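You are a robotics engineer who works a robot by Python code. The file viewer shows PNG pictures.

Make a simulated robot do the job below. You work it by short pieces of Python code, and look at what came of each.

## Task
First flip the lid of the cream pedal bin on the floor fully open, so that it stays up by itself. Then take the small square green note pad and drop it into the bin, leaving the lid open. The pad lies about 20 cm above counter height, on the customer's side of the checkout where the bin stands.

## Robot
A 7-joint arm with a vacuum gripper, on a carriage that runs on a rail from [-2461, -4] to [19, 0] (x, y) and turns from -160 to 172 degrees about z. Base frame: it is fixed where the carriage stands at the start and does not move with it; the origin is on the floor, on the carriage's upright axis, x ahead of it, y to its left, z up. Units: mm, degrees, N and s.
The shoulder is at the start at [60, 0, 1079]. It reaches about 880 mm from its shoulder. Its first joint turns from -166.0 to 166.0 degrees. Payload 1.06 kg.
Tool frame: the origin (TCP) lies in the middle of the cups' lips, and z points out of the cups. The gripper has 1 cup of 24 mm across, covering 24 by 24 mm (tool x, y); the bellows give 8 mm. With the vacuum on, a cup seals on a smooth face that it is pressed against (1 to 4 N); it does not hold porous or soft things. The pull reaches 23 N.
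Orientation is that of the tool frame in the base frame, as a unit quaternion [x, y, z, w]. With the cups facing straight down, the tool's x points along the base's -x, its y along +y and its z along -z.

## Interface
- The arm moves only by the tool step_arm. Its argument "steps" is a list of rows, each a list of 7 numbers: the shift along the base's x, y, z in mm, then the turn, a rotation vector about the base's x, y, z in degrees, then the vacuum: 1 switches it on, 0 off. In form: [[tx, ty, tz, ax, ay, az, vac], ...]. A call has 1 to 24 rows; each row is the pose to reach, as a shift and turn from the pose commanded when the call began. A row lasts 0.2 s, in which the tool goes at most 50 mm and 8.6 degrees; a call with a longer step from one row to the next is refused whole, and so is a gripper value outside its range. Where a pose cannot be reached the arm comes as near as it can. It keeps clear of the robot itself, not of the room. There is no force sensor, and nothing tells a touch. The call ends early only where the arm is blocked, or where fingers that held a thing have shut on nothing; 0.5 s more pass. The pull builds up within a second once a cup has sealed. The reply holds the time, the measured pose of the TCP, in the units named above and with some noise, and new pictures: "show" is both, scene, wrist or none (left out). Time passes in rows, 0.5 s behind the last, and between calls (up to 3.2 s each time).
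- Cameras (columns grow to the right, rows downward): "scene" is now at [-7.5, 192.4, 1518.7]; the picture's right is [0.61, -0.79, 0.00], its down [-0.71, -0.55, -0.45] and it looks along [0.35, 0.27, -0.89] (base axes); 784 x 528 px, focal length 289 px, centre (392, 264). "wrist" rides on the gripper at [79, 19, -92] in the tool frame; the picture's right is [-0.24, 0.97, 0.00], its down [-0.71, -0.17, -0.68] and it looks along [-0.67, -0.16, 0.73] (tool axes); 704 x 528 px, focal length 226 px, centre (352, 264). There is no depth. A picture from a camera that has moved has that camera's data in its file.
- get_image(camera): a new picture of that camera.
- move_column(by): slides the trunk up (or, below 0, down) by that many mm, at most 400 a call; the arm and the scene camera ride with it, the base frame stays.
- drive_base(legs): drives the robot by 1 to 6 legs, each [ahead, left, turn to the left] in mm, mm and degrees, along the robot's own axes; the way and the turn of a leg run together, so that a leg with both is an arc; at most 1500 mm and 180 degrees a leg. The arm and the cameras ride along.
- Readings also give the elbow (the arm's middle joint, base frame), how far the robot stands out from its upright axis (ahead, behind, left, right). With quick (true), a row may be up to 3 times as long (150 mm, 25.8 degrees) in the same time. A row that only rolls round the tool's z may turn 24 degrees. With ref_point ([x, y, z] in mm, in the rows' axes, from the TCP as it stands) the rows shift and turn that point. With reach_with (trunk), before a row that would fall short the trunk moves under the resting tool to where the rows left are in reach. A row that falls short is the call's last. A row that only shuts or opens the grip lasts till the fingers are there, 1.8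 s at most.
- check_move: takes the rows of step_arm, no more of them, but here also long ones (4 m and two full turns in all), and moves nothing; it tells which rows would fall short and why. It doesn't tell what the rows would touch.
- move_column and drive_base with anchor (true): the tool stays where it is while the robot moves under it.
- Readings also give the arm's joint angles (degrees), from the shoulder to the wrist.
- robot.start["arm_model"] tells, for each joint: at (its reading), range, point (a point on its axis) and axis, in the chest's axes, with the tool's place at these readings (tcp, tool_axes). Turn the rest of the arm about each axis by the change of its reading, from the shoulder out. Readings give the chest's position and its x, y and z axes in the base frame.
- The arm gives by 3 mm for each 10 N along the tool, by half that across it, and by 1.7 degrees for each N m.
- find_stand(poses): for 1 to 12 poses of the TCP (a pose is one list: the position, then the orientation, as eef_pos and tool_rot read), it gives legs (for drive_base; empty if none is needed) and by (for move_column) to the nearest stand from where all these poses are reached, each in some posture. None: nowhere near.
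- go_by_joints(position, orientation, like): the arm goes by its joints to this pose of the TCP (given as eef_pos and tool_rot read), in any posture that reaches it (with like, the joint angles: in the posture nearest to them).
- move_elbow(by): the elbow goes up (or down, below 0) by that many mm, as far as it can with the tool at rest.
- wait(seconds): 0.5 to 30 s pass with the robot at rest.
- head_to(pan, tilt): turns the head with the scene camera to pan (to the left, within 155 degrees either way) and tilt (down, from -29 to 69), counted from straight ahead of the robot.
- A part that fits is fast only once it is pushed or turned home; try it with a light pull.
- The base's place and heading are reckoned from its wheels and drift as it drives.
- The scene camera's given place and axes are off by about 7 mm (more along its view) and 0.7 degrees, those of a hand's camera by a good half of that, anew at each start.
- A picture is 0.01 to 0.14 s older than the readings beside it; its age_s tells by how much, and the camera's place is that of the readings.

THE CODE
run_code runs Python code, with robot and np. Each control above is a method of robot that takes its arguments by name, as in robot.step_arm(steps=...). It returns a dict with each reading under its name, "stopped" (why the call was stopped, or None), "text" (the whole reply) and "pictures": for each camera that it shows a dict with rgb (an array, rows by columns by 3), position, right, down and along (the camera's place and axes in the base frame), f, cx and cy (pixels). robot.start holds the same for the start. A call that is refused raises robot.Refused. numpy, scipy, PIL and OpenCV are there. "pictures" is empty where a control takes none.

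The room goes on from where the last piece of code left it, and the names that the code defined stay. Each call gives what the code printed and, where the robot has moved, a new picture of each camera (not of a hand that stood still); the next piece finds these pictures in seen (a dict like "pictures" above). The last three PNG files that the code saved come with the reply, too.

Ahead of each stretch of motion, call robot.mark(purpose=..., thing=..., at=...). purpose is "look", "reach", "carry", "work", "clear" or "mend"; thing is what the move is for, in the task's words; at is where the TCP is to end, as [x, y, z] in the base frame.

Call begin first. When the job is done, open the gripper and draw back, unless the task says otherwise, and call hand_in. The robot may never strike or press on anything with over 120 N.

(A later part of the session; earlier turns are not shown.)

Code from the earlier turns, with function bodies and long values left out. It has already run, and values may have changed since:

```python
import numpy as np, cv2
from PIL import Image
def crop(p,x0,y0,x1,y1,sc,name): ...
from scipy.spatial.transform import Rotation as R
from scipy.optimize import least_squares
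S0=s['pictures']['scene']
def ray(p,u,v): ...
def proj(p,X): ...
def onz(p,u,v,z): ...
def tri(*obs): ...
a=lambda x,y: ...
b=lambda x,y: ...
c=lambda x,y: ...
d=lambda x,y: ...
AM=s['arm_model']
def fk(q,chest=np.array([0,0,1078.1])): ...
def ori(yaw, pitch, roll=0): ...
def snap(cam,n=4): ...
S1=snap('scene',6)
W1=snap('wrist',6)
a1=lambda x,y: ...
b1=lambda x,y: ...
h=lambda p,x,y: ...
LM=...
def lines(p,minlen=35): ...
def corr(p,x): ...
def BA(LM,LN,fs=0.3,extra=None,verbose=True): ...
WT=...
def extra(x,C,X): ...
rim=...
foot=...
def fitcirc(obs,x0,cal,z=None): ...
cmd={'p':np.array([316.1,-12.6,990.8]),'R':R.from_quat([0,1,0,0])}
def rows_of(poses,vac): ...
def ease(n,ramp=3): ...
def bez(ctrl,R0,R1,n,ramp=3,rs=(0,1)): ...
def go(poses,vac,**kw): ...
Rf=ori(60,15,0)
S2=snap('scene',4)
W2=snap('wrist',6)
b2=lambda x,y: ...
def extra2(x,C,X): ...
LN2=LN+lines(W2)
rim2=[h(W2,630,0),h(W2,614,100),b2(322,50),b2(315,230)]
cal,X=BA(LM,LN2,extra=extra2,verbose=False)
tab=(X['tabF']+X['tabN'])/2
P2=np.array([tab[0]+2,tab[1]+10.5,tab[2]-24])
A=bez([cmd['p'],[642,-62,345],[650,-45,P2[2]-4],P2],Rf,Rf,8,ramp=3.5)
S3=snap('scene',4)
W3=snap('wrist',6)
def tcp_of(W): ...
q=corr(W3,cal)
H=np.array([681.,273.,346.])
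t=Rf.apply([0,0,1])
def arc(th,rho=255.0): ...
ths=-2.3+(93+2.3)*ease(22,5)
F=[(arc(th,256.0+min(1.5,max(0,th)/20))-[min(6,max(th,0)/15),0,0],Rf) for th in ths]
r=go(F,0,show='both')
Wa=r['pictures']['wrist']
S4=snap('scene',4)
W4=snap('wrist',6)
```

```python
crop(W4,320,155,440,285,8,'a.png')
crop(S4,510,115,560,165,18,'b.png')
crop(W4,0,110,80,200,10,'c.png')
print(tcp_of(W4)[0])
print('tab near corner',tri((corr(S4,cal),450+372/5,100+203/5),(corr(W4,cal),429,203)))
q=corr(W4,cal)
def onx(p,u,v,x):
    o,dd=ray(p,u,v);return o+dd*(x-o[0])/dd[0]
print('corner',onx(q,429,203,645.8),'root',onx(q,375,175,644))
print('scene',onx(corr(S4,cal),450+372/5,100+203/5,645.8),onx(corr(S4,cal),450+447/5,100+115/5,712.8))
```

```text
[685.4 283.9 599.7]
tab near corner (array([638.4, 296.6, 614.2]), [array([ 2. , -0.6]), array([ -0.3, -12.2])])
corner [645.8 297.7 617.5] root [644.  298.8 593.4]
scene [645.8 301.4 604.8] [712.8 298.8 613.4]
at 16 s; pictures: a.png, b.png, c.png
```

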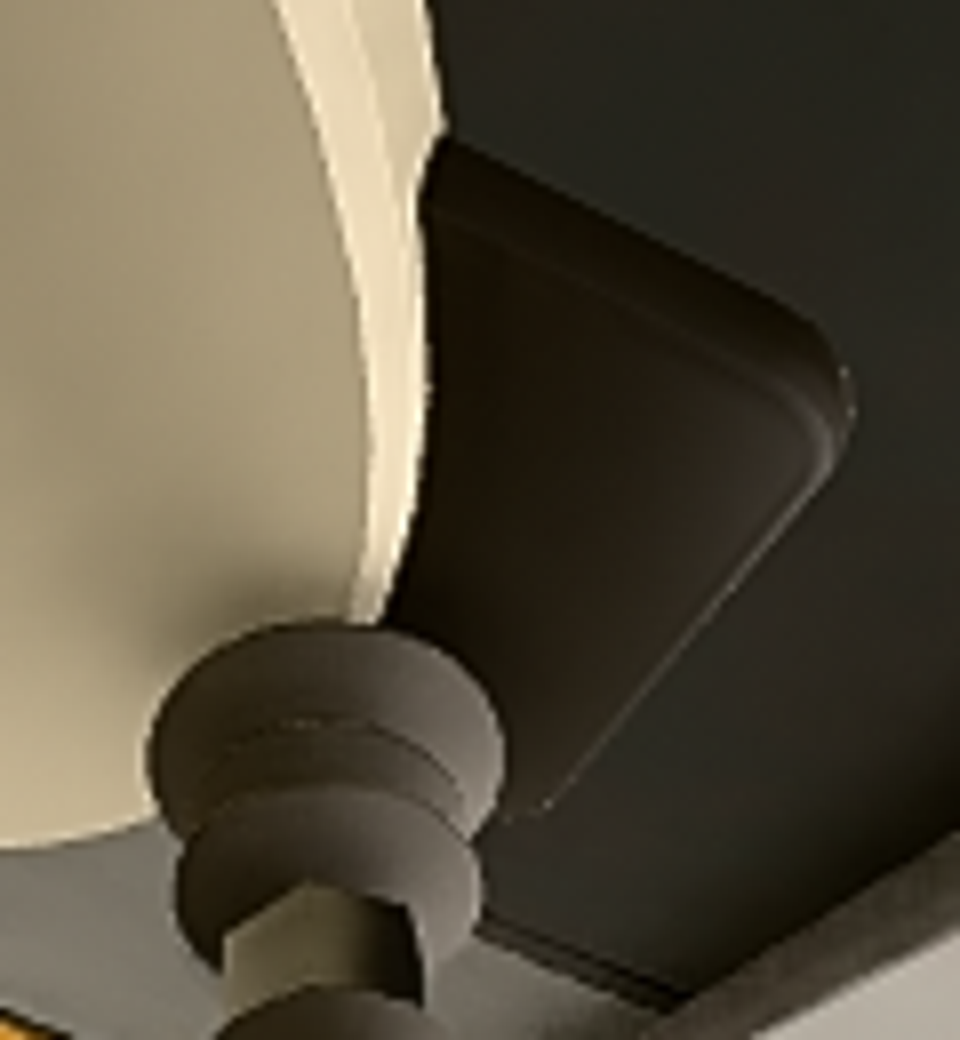

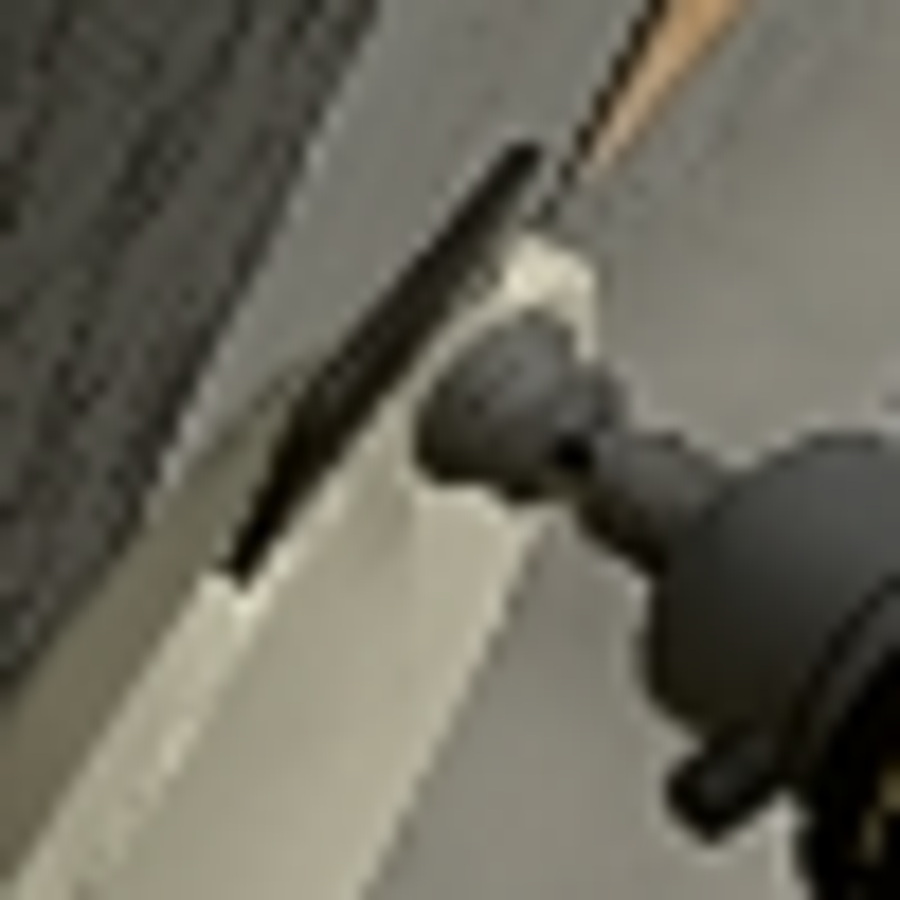

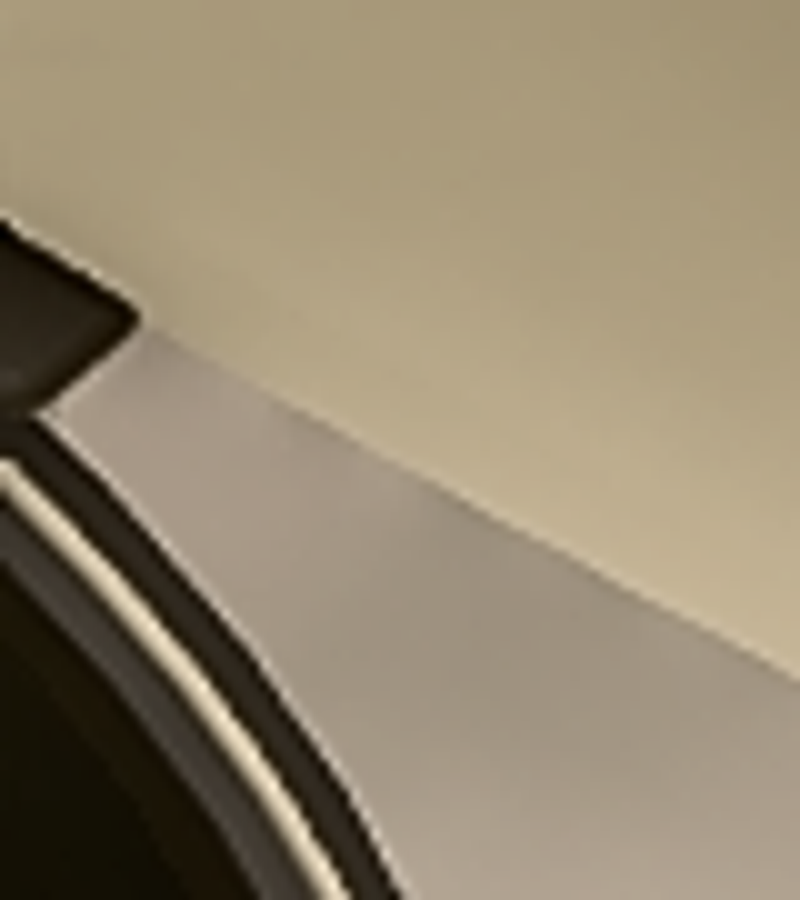

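```python
def arc2(th): return arc(th,257.5)-[6,0,0]
def shift(A,B,box):
    x0,y0,x1,y1=box
    g=lambda p:cv2.cvtColor(p['rgb'][y0:y1,x0:x1],cv2.COLOR_RGB2GRAY).astype(np.float32)
    M=np.eye(2,3,dtype=np.float32)
    cc,M=cv2.findTransformECC(g(A),g(B),M,cv2.MOTION_TRANSLATION,(3,100,1e-6),None,1)
    return np.round(M[:,2].astype(float),2).tolist(),round(cc,3)
print('foot so far',shift(S1,S4,(468,262,528,303)))
F=[(arc2(93+6*e),Rf) for e in ease(5,2)]
robot.mark(purpose='work',thing='lid of the cream pedal bin',at=list(map(float,F[-1][0])))
r=go(F,0)
S5=snap('scene',4);W5=snap('wrist',6)
print('rim',shift(S4,S5,(520,225,590,268)),'foot',shift(S4,S5,(468,262,556,303)))
crop(W5,320,155,440,285,8,'b.png')
crop(S5,450,100,620,310,5,'a.png')
```

```text
foot so far ([0.09, -0.09], 0.992)
clock: 17.5
eef_pos: [686.3, 309.7, 597.0]
tool_rot: [0.001, 0.793, 0.527, 0.306]
joint angles: [-3.5, 50.8, 17.0, 85.0, 106.8, 39.8, -81.7]
elbow: [341.2, 28.3, 861.2]
joints allow a turn about the tool's z of: [260.0, -100.0]
trunk travel left (down, up): [-86.0, 504.0]
robot x, y, heading: [-0.5, 1.2, -0.0]
stands out: [699.0, 2671.0, 312.0, 218.0]
chest position: [-0.2, 0.5, 677.7]
chest axes: [[1.0, -0.0001, 0.0001], [0.0001, 1.0, 0.0003], [-0.0001, -0.0003, 1.0]]
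head pan, tilt: [37.7, 63.4]
cmd [685.1 311.9 597.9] [0.0, 0.793, 0.527, 0.304] stopped None
rim ([-2.48, -1.99], 0.99) foot ([0.08, -0.51], 0.948)
at 17 s; pictures: scene, wrist, b.png, a.png
```

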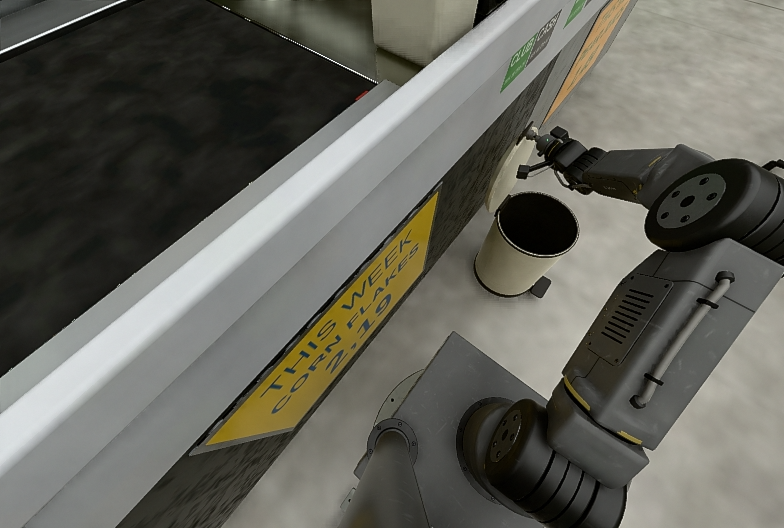

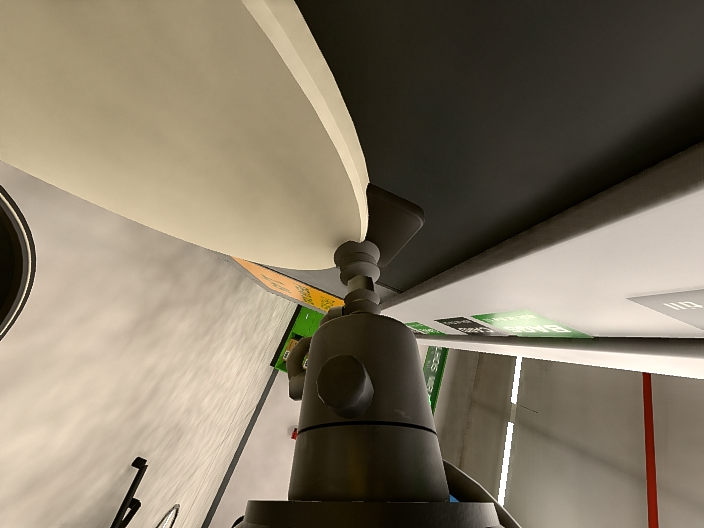

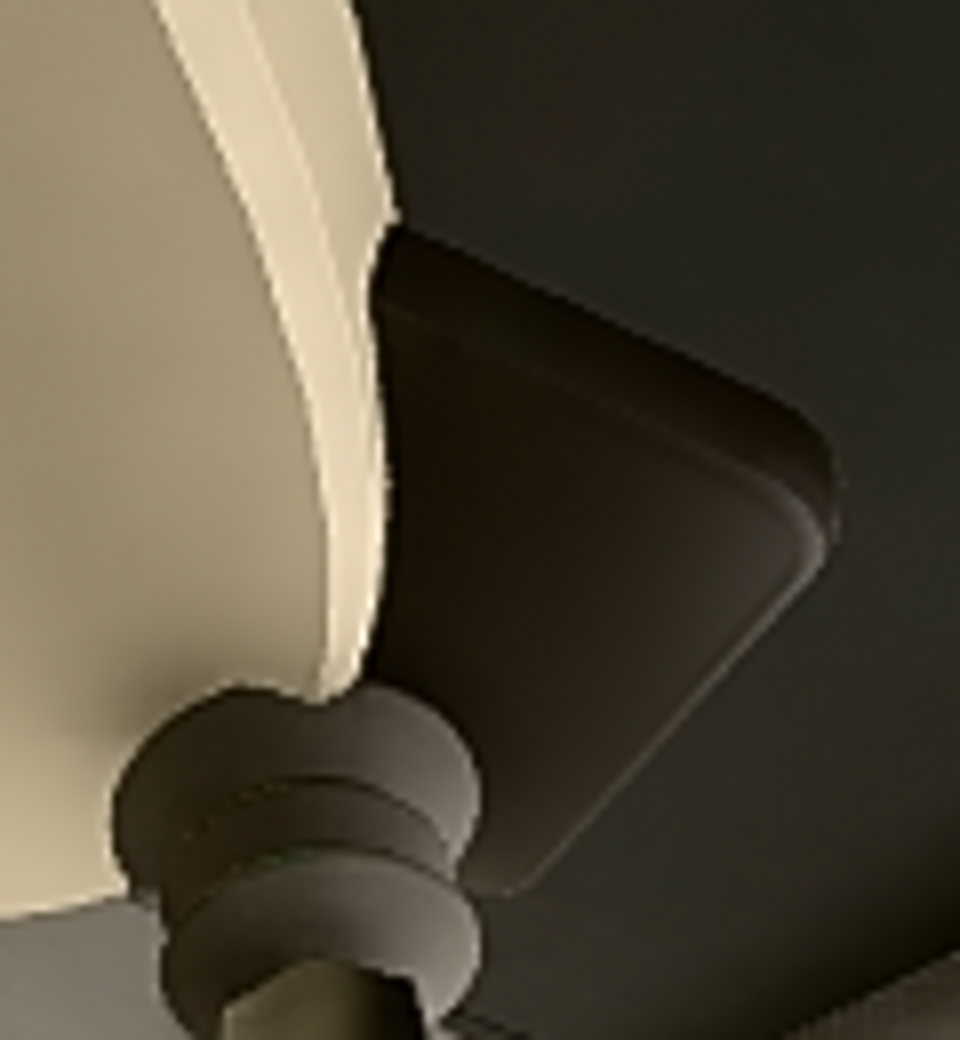

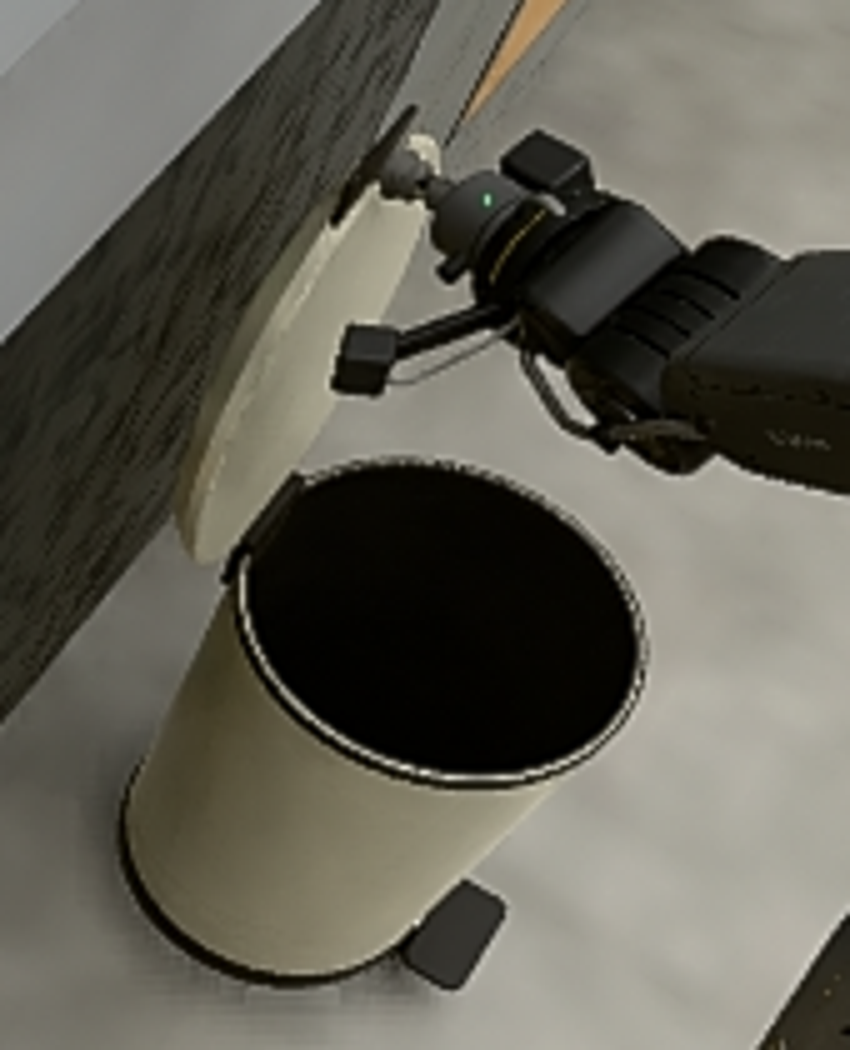

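```python
p0=cmd['p'].copy()
F=[(p0+np.array(dv,float),Rf) for dv in [(0,-4,0),(0,-10,0.3),(0,-16,0.6),(0,-22,1),(-1,-29,1),(-4,-40,3),(-11,-55,9),(-17,-65,15)]]
robot.mark(purpose='clear',thing='lid of the cream pedal bin',at=list(map(float,F[-1][0])))
r=go(F,0)
S6=snap('scene',4);W6=snap('wrist',6)
print('rim',shift(S4,S6,(520,225,590,268)),'foot',shift(S4,S6,(468,262,556,303)))
crop(S6,450,100,620,310,5,'a.png')
```

```text
clock: 19.5
eef_pos: [669.0, 247.1, 614.0]
tool_rot: [0.002, 0.793, 0.528, 0.306]
joint angles: [2.6, 44.5, 15.7, 93.5, 104.1, 45.5, -81.3]
elbow: [316.0, -1.6, 889.6]
joints allow a turn about the tool's z of: [250.0, -90.0]
trunk travel left (down, up): [-86.0, 504.0]
robot x, y, heading: [-0.5, 1.2, -0.0]
stands out: [681.0, 2671.0, 255.0, 219.0]
chest position: [-0.2, 0.7, 677.7]
chest axes: [[1.0, 0.0, 0.0], [0.0, 1.0, 0.0], [0.0, 0.0, 1.0]]
head pan, tilt: [37.7, 63.4]
cmd [668.1 246.9 612.9] [0.0, 0.793, 0.527, 0.304] stopped None
rim ([0.01, -0.12], 0.996) foot ([0.04, -0.13], 0.994)
at 20 s; pictures: scene, wrist, a.png
```

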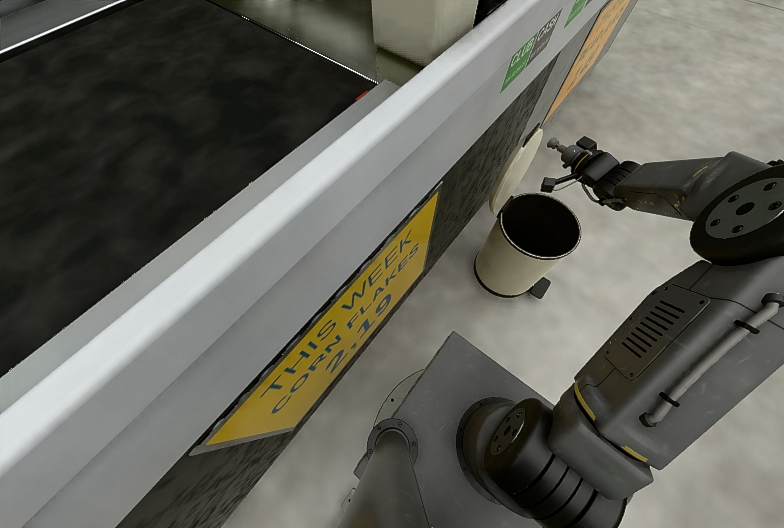

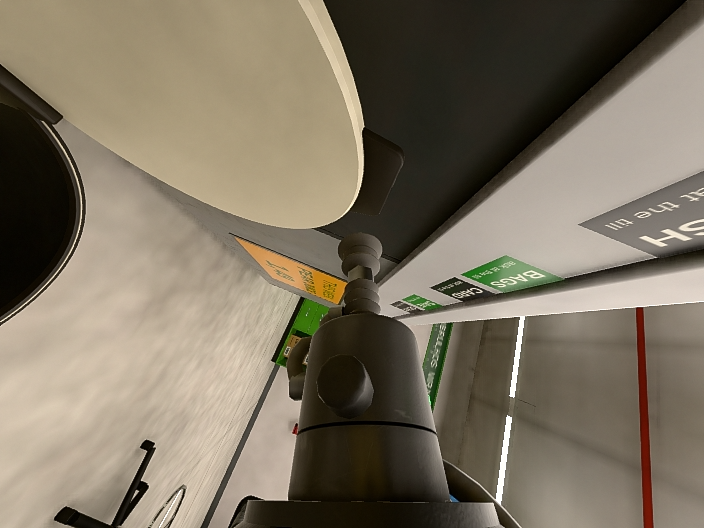

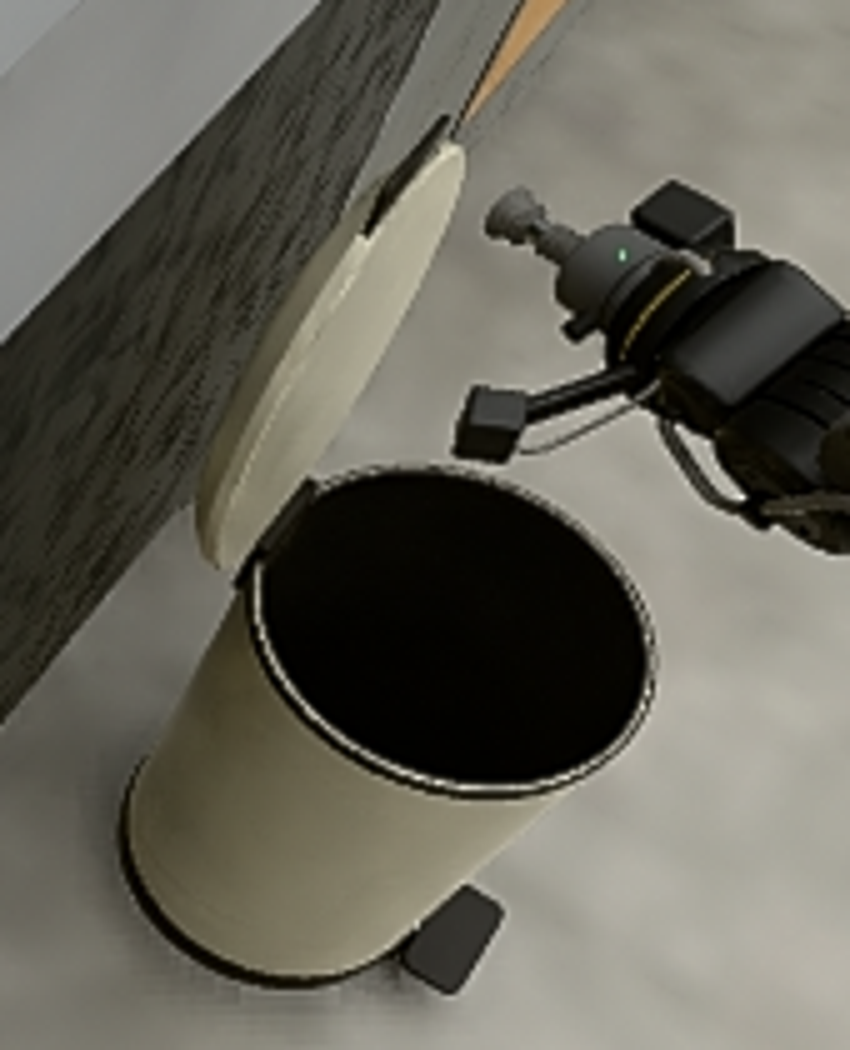

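```python
robot.mark(purpose='look',thing='small square green note pad',at=list(map(float,cmd['p'])))
r=robot.head_to(pan=30,tilt=26);print(r['text'])
S7=snap('scene',6)
crop(S7,250,0,480,200,5,'a.png')
```

```text
clock: 20.9
eef_pos: [669.2, 247.3, 613.8]
tool_rot: [0.002, 0.793, 0.528, 0.306]
joint angles: [2.6, 44.6, 15.7, 93.5, 104.1, 45.5, -81.3]
elbow: [320.7, -3.6, 891.4]
trunk travel left (down, up): [-86.0, 504.0]
robot x, y, heading: [-0.5, 1.2, -0.0]
stands out: [681.0, 2671.0, 255.0, 219.0]
chest position: [-0.2, 0.7, 677.7]
chest axes: [[1.0, 0.0, 0.0], [0.0, 1.0, 0.0], [0.0, 0.0, 1.0]]
head pan, tilt: [30.0, 26.0]
at 21 s; pictures: scene, wrist, a.png
```

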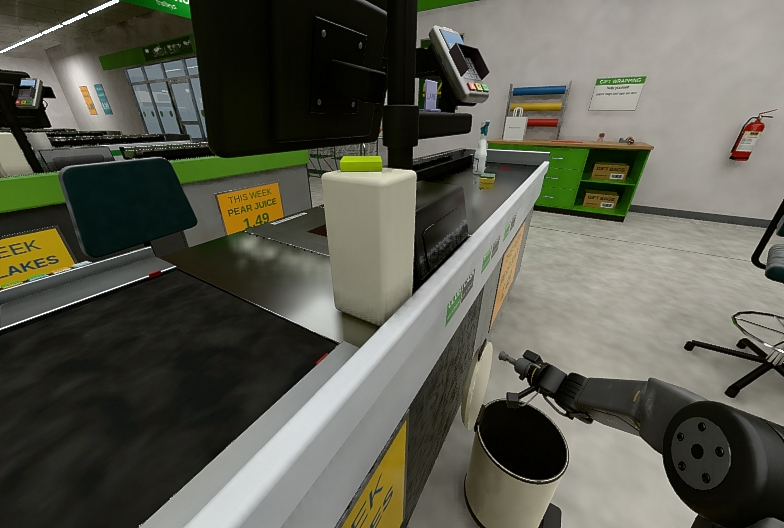

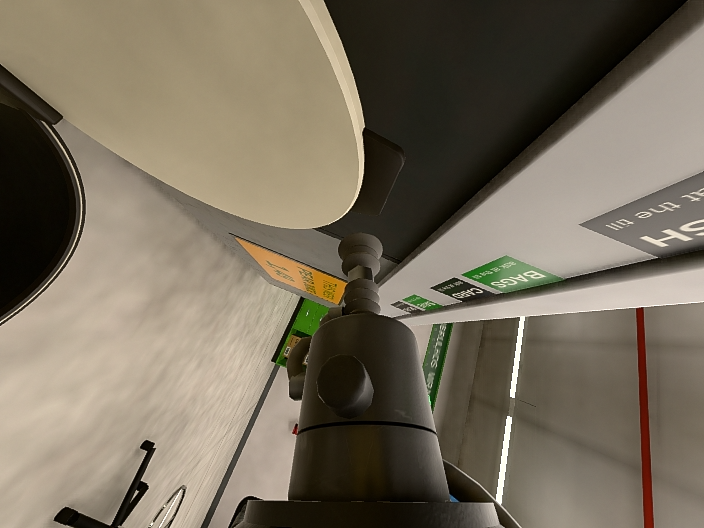

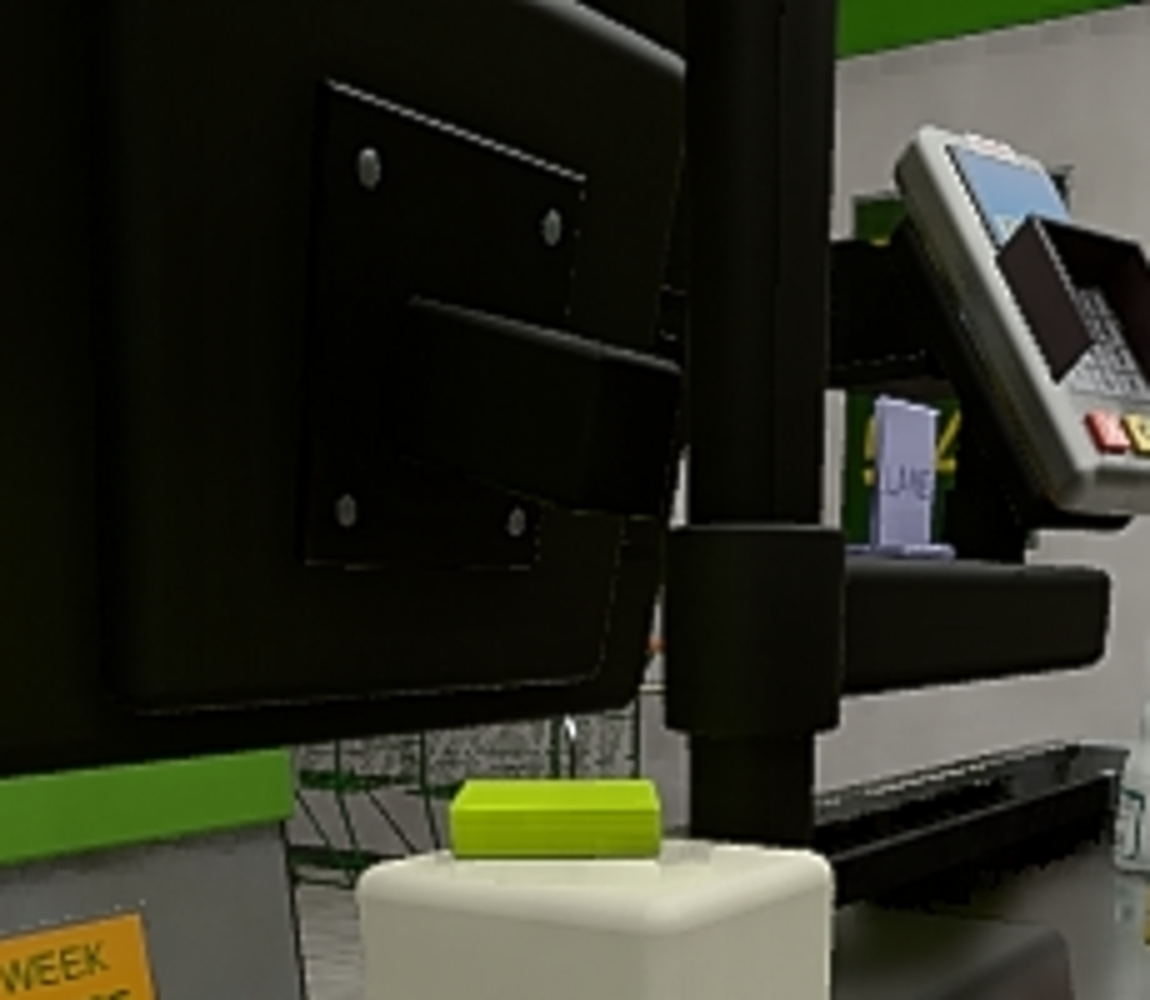

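```python
def cropg(p,x0,y0,x1,y1,sc,name,g=0.5):
    im=(255*(p['rgb'][y0:y1,x0:x1]/255.)**g).astype(np.uint8)
    Image.fromarray(im).resize(((x1-x0)*sc,(y1-y0)*sc),Image.BICUBIC).save(name)
cropg(S0,280,0,500,190,5,'a.png')
print(S7['position'])
q0=corr(S0,cal);q7=corr(S7,cal)
e=lambda x,y:(q7,250+x/5,y/5)
cc=lambda x,y:(q0,360+x/6,100+y/6)
print('padNR',tri(cc(378,302),e(661,811)))
print('padNL',tri(cc(204,294),e(450,811)))
print('padFL',tri(cc(211,174),e(468,781)))
print('padFR',tri(cc(381,178),e(652,781)))
print('padNRb',tri(cc(376,328),e(661,857)))
print('screw TL',tri(h(q0,770,66),e(369,167)))
print('screw TR',tri(h(q0,833,22),e(552,227)))
print('screw BL',tri(h(q0,757,158),e(346,510)))
print('bracket tip near',tri(h(q0,841,141),e(605,350)))
print('bracket tip far',tri(h(q0,872,116),e(682,368)))
print('monitor corner',tri(h(q0,632,277),(q7,222,157)))
print('collar',tri(h(q0,878,211),e(755,530)))
print('tcp',proj(q7,[669,247,613.5]))
crop(S7,490,340,540,390,16,'b.png')
```

```text
[  25.9  201.4 1173.8]
padNR (array([ 363.6,  413.2, 1117.3]), [array([-0.1, -0. ]), array([ 0.1, -0. ])])
padNL (array([ 332.9,  457.5, 1117.7]), [array([ 0., -0.]), array([-0.,  0.])])
padFL (array([ 375.4,  487.4, 1119.2]), [array([ 0.4, -0. ]), array([-0.5,  0. ])])
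padFR (array([ 407.4,  444.1, 1118.7]), [array([-0.2, -0. ]), array([ 0.3, -0. ])])
padNRb (array([ 364.7,  413.9, 1105.7]), [array([-0.2, -0. ]), array([ 0.3, -0. ])])
screw TL (array([ 390.3,  518.7, 1265.6]), [array([ 0.6, -0.1]), array([-0.8,  0. ])])
screw TR (array([ 471. ,  519.1, 1265.9]), [array([ 0.2, -0. ]), array([-0.2,  0. ])])
screw BL (array([ 390.7,  537.9, 1188.7]), [array([ 0.2, -0. ]), array([-0.2,  0. ])])
bracket tip near (array([ 406.9,  458.6, 1224. ]), [array([1., 0.]), array([-1.3,  0. ])])
bracket tip far (array([ 449. ,  459.3, 1224.3]), [array([0., 0.]), array([-0.1,  0. ])])
monitor corner (array([ 258.2,  586.7, 1123.7]), [array([-0.3,  0.1]), array([ 0.5, -0.1])])
collar (array([ 406.9,  414.2, 1181.9]), [array([1.6, 0.1]), array([-2.1,  0. ])])
tcp [501.6 355.7]
at 21 s; pictures: a.png, b.png
```

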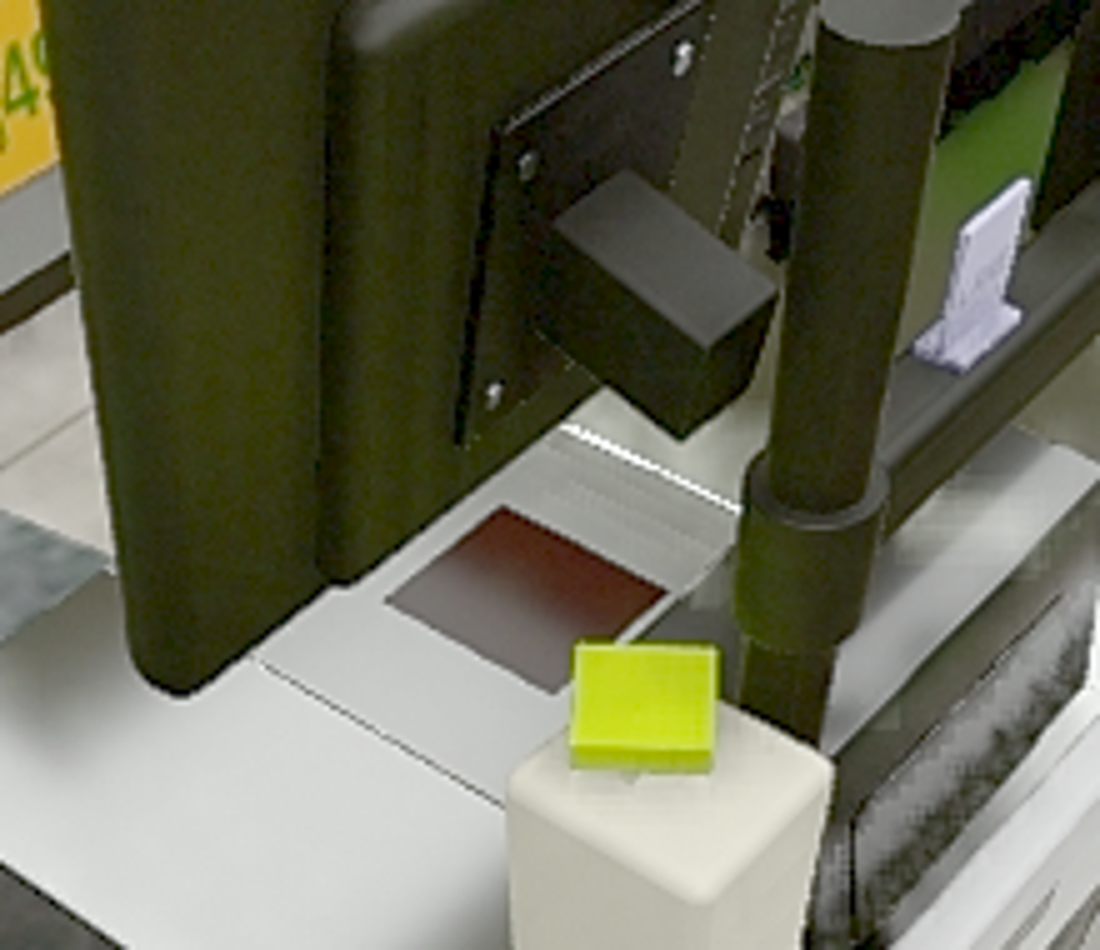

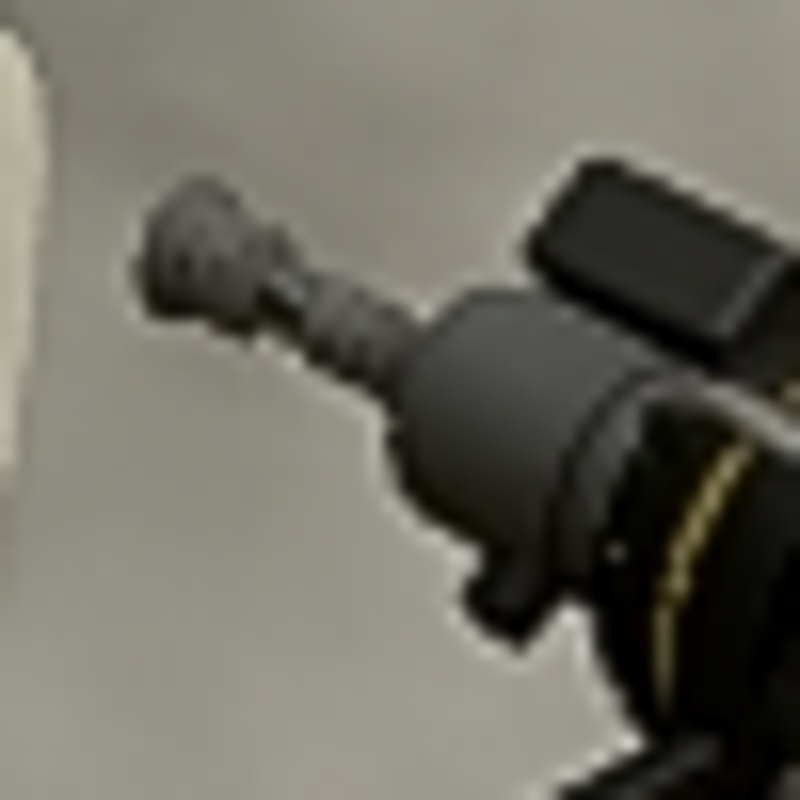

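```python
from PIL import ImageDraw
def overlay(p,qj,tcp,box,sc,name):
    q=corr(p,cal);T,Rm,J=fk(qj,np.array([0,0,678.1]));J=J+(np.array(tcp)-T);T=np.array(tcp)
    x0,y0,x1,y1=box
    im=Image.fromarray((255*(p['rgb'][y0:y1,x0:x1]/255.)**0.6).astype(np.uint8)).resize(((x1-x0)*sc,(y1-y0)*sc),Image.BICUBIC);D=ImageDraw.Draw(im)
    def pl(P,col): D.line([tuple(v) for v in (proj(q,np.array(P))-[x0,y0])*sc],fill=col,width=1)
    f=J[5]-J[4];f/=np.linalg.norm(f);z=Rm[:,2];a6=np.cross(f,z);a6/=np.linalg.norm(a6)
    def circ(c,n,r,col):
        u=np.cross(n,[0.3,0.5,0.8]);u/=np.linalg.norm(u);v=np.cross(n,u);an=np.linspace(0,2*np.pi,50)
        pl(c+r*(np.outer(np.cos(an),u)+np.outer(np.sin(an),v)),col)
    pl([T,J[5],J[4]],'red');pl([J[5]-50*a6,J[5]+50*a6],'yellow')
    circ(J[5]+50*a6,a6,40,'yellow');circ(J[5]-50*a6,a6,40,'orange')
    circ(T-z*75,z,20,'cyan');circ(T-z*120,z,35,'cyan');circ(T-z*160,z,35,'cyan');circ(J[5]-100*f,f,40,'lime')
    im.save(name)
overlay(S2,[25.8,68.1,-0.7,83.7,86.6,75.7,-90.7],[620,-65,429],(600,245,784,385),6,'a.png')
overlay(S3,[18.7,87.6,4.9,61.1,89.4,67.2,-87.5],[681,17.7,328.5],(560,230,784,400),5,'b.png')
overlay(S7,[2.6,44.6,15.7,93.5,104.1,45.5,-81.3],[669,247,613.5],(490,335,690,460),6,'c.png')
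# pole
def vplane(p,u,v):
    o,dd=ray(p,u,v);n=np.cross(dd,[0,0,1]);n/=np.linalg.norm(n);return o,n
print('pole top',tri((q0,280+887/5,7/5),(q7,401,0))[0])
for u,v in [(250+690/5,80),(250+826/5,80)]:
    o,n=vplane(q7,u,v);print('pole edge',n@(o-[430,425,0]))
o,dd=ray(q0,280+887/5,7/5);print('top',o+dd*(430-o[0])/dd[0])
o,dd=ray(q7,250+600/5,20/5);print('hump top',o+dd*(510-o[1])/dd[1])
o,dd=ray(q0,280+350/5,50/5);print('hump corner',o+dd*(512-o[1])/dd[1])
```

```text
pole top [ 454.5  439.3 1302.8]
pole edge -16.933717038403163
pole edge 19.213415567098163
top [ 430.   425.4 1313.9]
hump top [ 486.8  510.  1316.3]
hump corner [ 313.4  512.  1321.5]
at 21 s; pictures: a.png, b.png, c.png
```

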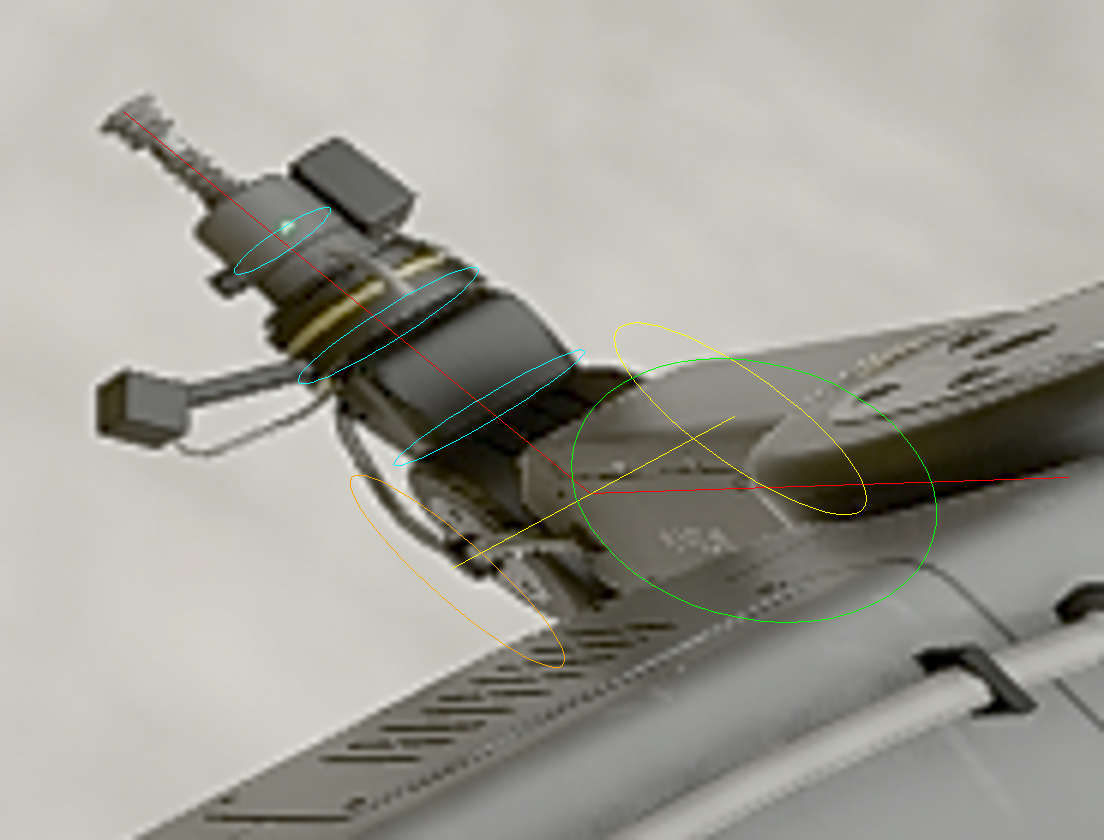

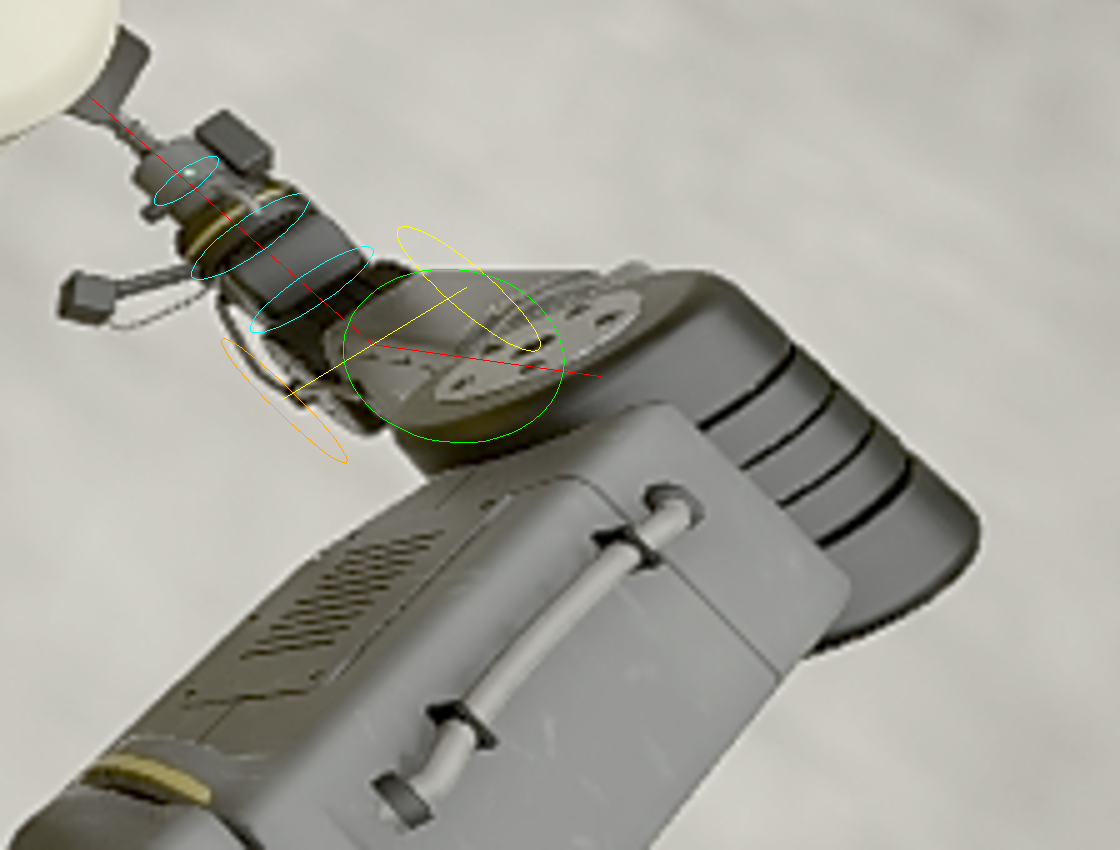

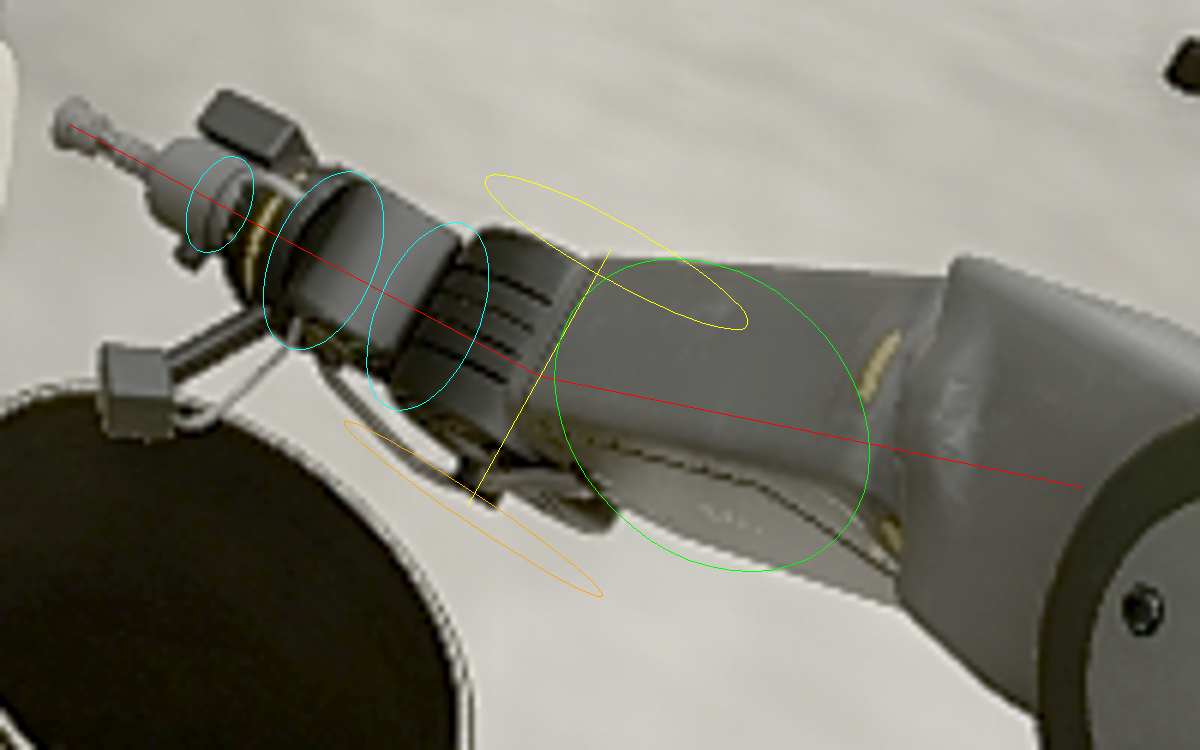

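```python
ca,sa=np.cos(np.radians(14)),np.sin(np.radians(14))
Mo=np.array([430.5,528.5,1227.3]);Ma=np.array([[1,0,0],[0,ca,sa],[0,-sa,ca]])  # x, into monitor, up
def sbox(P,lo,hi):
    lo=np.array(lo);hi=np.array(hi);dd=np.abs(P-(lo+hi)/2)-(hi-lo)/2
    return np.linalg.norm(np.maximum(dd,0),axis=1)+np.minimum(dd.max(1),0)
def scyl(P,c,r,z0,z1):
    dd=np.stack([np.linalg.norm(P[:,:2]-c,axis=1)-r,np.abs(P[:,2]-(z0+z1)/2)-(z1-z0)/2],1)
    return np.linalg.norm(np.maximum(dd,0),axis=1)+np.minimum(dd.max(1),0)
print([(np.array(v)-Mo)@Ma.T for v in [(406.9,458.6,1224),(258,586.7,1123.7),(313,512,1321)]])
def obst(P):
    L=(P-Mo)@Ma.T
    return {'pole':np.minimum(scyl(P,[430,425],18.5,900,1318),scyl(P,[430,425],25,1128,1184)).min(),
     'brk':sbox(L,[-23,-70,-22],[23,0,22]).min(),
     'mon':min(sbox(L,[-50,-1,-50],[50,5,50]).min(),sbox(L,[-130,4,-100],[130,40,100]).min(),sbox(L,[-195,22,-130],[195,70,160]).min()),
     'shelf':sbox(P,[450,390,1125],[900,450,1175]).min(),
     'pillar':sbox(P,[310,378,900],[408,480,1106]).min(),
     'counter':sbox(P,[-2000,345,690],[2300,1000,925]).min(),
     'lid':sbox(P,[555,270,345],[805,320,620]).min()}
def cyl(c0,c1,r,n=5):
    ax=(c1-c0)/np.linalg.norm(c1-c0);u=np.cross(ax,[0.3,0.5,0.81]);u/=np.linalg.norm(u);v=np.cross(ax,u);an=np.linspace(0,2*np.pi,24,endpoint=False)
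    return np.concatenate([c0+(c1-c0)*k+r*(np.outer(np.cos(an),u)+np.outer(np.sin(an),v)) for k in np.linspace(0,1,n)])
def ik(p,o,q0,chestz):
    lo,hi=np.array(AM['range']).T;q0=np.clip(q0,lo+0.1,hi-0.1)
    def f(q):
        T,Rm,J=fk(q,np.array([0,0,chestz]));return np.r_[T-p,300*(R.from_matrix(Rm)*o.inv()).as_rotvec(),0.01*(q-q0),0.01*q[2]]
    s_=least_squares(f,q0,bounds=(lo,hi));return s_.x,np.linalg.norm(s_.fun[:6])
def body(q,chestz):
    T,Rm,J=fk(q,np.array([0,0,chestz]));z=Rm[:,2];f=J[5]-J[4];f/=np.linalg.norm(f);a6=np.cross(f,z);a6/=np.linalg.norm(a6)
    w=lambda v:T+Rm@np.array(v,float)
    return np.concatenate([cyl(T-15*z,T-52*z,10),cyl(T-52*z,T-100*z,23),cyl(T-98*z,T-128*z,35),cyl(T-128*z,T-165*z,37),cyl(J[5]-36*a6,J[5]+36*a6,39),
      cyl(J[5]-48*a6,J[5]-40*a6+60*z,6),cyl(J[5],J[5]-130*f,42),cyl(J[5]-130*f,J[3],65),cyl(w([-34,0,-55]),w([-34,0,-98]),17),cyl(w([0,-28,-48]),w([0,-28,-80]),7),cyl(w([79,19,-92]),w([97,23,-112]),19)])
qg=np.array([-57,30,0,60,0,90,0.])
for tilt,off in [(0,0),(0,9),(4,8),(6,7),(8,6),(10,5)]:
  for az in (10,25):
    o=ori(az,90-tilt,-90);p=np.array([370-off*np.cos(np.radians(az)),450.5-off*np.sin(np.radians(az)),1114])
    qq,er=ik(p,o,qg,1078);print(tilt,off,az,qq,round(er,1),{k:round(float(v)) for k,v in obst(body(qq,1078)).items()})
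print(o.apply([79,19,-92]))
```

```text
[array([-23.6, -68.6,  13.7]), array([-172.5,   31.4, -114.6]), array([-117.5,    6.7,   94.9])]
0 0 10 [-53.1  30.3   3.6  71.4  -1.9  78.4 -33.4] 0.0 {'pole': -4, 'brk': 4, 'mon': 7, 'shelf': 45, 'pillar': 23, 'counter': 204, 'lid': 553}
0 0 25 [-53.1  30.3   3.6  71.4  -1.9  78.4 -33.4] 0.0 {'pole': -4, 'brk': 4, 'mon': 7, 'shelf': 45, 'pillar': 23, 'counter': 204, 'lid': 553}
0 9 10 [-53.7  29.    3.7  73.3  -1.8  77.7 -32.7] 0.0 {'pole': 4, 'brk': 12, 'mon': 9, 'shelf': 54, 'pillar': 23, 'counter': 204, 'lid': 556}
0 9 25 [-53.5  28.8   3.6  73.7  -1.8  77.6 -32.9] 0.0 {'pole': 4, 'brk': 12, 'mon': 11, 'shelf': 53, 'pillar': 23, 'counter': 204, 'lid': 555}
4 8 10 [-54.9  27.3   3.2  76.   -4.6  74.1 -31.1] 0.0 {'pole': 16, 'brk': 19, 'mon': 12, 'shelf': 56, 'pillar': 22, 'counter': 203, 'lid': 556}
4 8 25 [-54.4  26.7   3.3  77.   -3.8  73.  -31.7] 0.0 {'pole': 15, 'brk': 18, 'mon': 17, 'shelf': 55, 'pillar': 22, 'counter': 203, 'lid': 555}
6 7 10 [-55.5  26.6   3.   77.2  -6.1  72.3 -30.2] 0.0 {'pole': 18, 'brk': 21, 'mon': 13, 'shelf': 57, 'pillar': 22, 'counter': 203, 'lid': 556}
6 7 25 [-54.8  25.7   3.2  78.5  -4.9  70.8 -31. ] 0.0 {'pole': 16, 'brk': 21, 'mon': 20, 'shelf': 56, 'pillar': 22, 'counter': 203, 'lid': 555}
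8 6 10 [-56.1  25.9   2.8  78.4  -7.7  70.6 -29.2] 0.0 {'pole': 19, 'brk': 24, 'mon': 14, 'shelf': 58, 'pillar': 21, 'counter': 202, 'lid': 556}
8 6 25 [-55.2  24.8   3.   80.   -6.   68.5 -30.3] 0.0 {'pole': 16, 'brk': 24, 'mon': 22, 'shelf': 57, 'pillar': 21, 'counter': 202, 'lid': 555}
10 5 10 [-56.7  25.2   2.6  79.7  -9.3  68.8 -28.1] 0.0 {'pole': 19, 'brk': 25, 'mon': 16, 'shelf': 59, 'pillar': 21, 'counter': 202, 'lid': 556}
10 5 25 [-55.6  24.    2.8  81.5  -7.2  66.3 -29.5] 0.0 {'pole': 17, 'brk': 26, 'mon': 25, 'shelf': 58, 'pillar': 21, 'counter': 202, 'lid': 555}
[-32.8 -85.4  81.8]
at 21 s; pictures: none, as the robot has not moved
```

```python
print('terminal',tri((q0,1091/2,13/2),(q7,485,88)))
Rp=ori(20,84,-90);Pp=np.array([363.4,448.1,1114.])
qnow=np.array([2.6,44.6,15.7,93.5,104.1,45.5,-81.3])
for cz in (930,950,980,1020,1078):
    qq,er=ik(Pp,Rp,qg,cz);q2,er2=ik(Pp+[-5,-8,30],Rp,qq,cz)
    print(cz,qq,round(er,1),q2[3].round(),{k:round(float(v)) for k,v in obst(body(qq,cz)).items()})
    for pit,zz in [(60,380),(55,380),(60,400)]:
        q3,er3=ik(np.array([668,143,zz]),ori(13,pit,-40),[-13,90,0,30,0,30,0],cz);print('    drop',pit,zz,q3,round(er3,1))
```

```text
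terminal (array([ 717.9,  390.8, 1222.9]), [array([-0.3, -0.1]), array([ 0.3, -0. ])])
930 [-56.   28.8   2.4  49.2  -4.9  97.2 -32.8] 0.0 43.0 {'pole': 16, 'brk': 21, 'mon': 17, 'shelf': 57, 'pillar': 22, 'counter': 203, 'lid': 556}
    drop 60 380 [-13.4 100.4  -0.2  49.5 -13.2   0.1 -13.3] 0.0
    drop 55 380 [-15.8 100.3  -4.3  52.6 -10.6  -8.1 -11.2] 0.0
    drop 60 400 [-13.7  96.1  -0.8  55.1 -13.1  -1.2 -12.8] 0.0
950 [-55.8  27.3   2.5  54.9  -4.9  93.  -32.5] 0.0 50.0 {'pole': 16, 'brk': 21, 'mon': 17, 'shelf': 57, 'pillar': 22, 'counter': 203, 'lid': 556}
    drop 60 380 [-12.9 105.4   0.7  42.6 -13.2   2.1 -14.4] 0.0
    drop 55 380 [-15.3 105.   -3.9  46.1 -11.1  -6.3 -11.1] 0.0
    drop 60 400 [-13.4 100.4  -0.2  49.5 -13.2   0.1 -13.3] 0.0
980 [-55.6  26.    2.7  62.   -4.9  87.3 -32.1] 0.0 58.0 {'pole': 16, 'brk': 21, 'mon': 17, 'shelf': 57, 'pillar': 22, 'counter': 203, 'lid': 556}
    drop 60 380 [-12.3 115.8   3.2  26.2 -10.3   8.1 -20. ] 0.0
    drop 55 380 [-13.9 114.1  -1.6  32.2 -12.8  -1.4 -12.1] 0.0
    drop 60 400 [-12.7 108.2   1.4  38.4 -12.9   3.5 -15.4] 0.0
1020 [-55.3  25.3   2.8  69.6  -5.   80.4 -31.5] 0.0 67.0 {'pole': 16, 'brk': 21, 'mon': 17, 'shelf': 57, 'pillar': 22, 'counter': 203, 'lid': 556}
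    drop 60 380 [-13.3 118.    0.1  26.6  -1.8   4.8 -25. ] 26.0
    drop 55 380 [-13.3 118.   -0.2  29.    2.7  -2.2 -29.3] 23.8
    drop 60 400 [-13.3 118.    0.1  24.4  -1.3   7.3 -25.5] 11.4
1078 [-55.   26.    3.1  78.1  -5.3  71.2 -30.7] 0.0 77.0 {'pole': 16, 'brk': 21, 'mon': 18, 'shelf': 57, 'pillar': 22, 'counter': 203, 'lid': 556}
    drop 60 380 [-13.3 118.   -0.2  32.    1.7  -0.8 -28.2] 71.1
    drop 55 380 [-13.3 118.   -0.   33.9   1.1  -6.8 -27.8] 70.4
    drop 60 400 [-13.2 118.    0.1  30.3 -11.    0.9 -15.9] 55.1
at 21 s; pictures: none, as the robot has not moved
```

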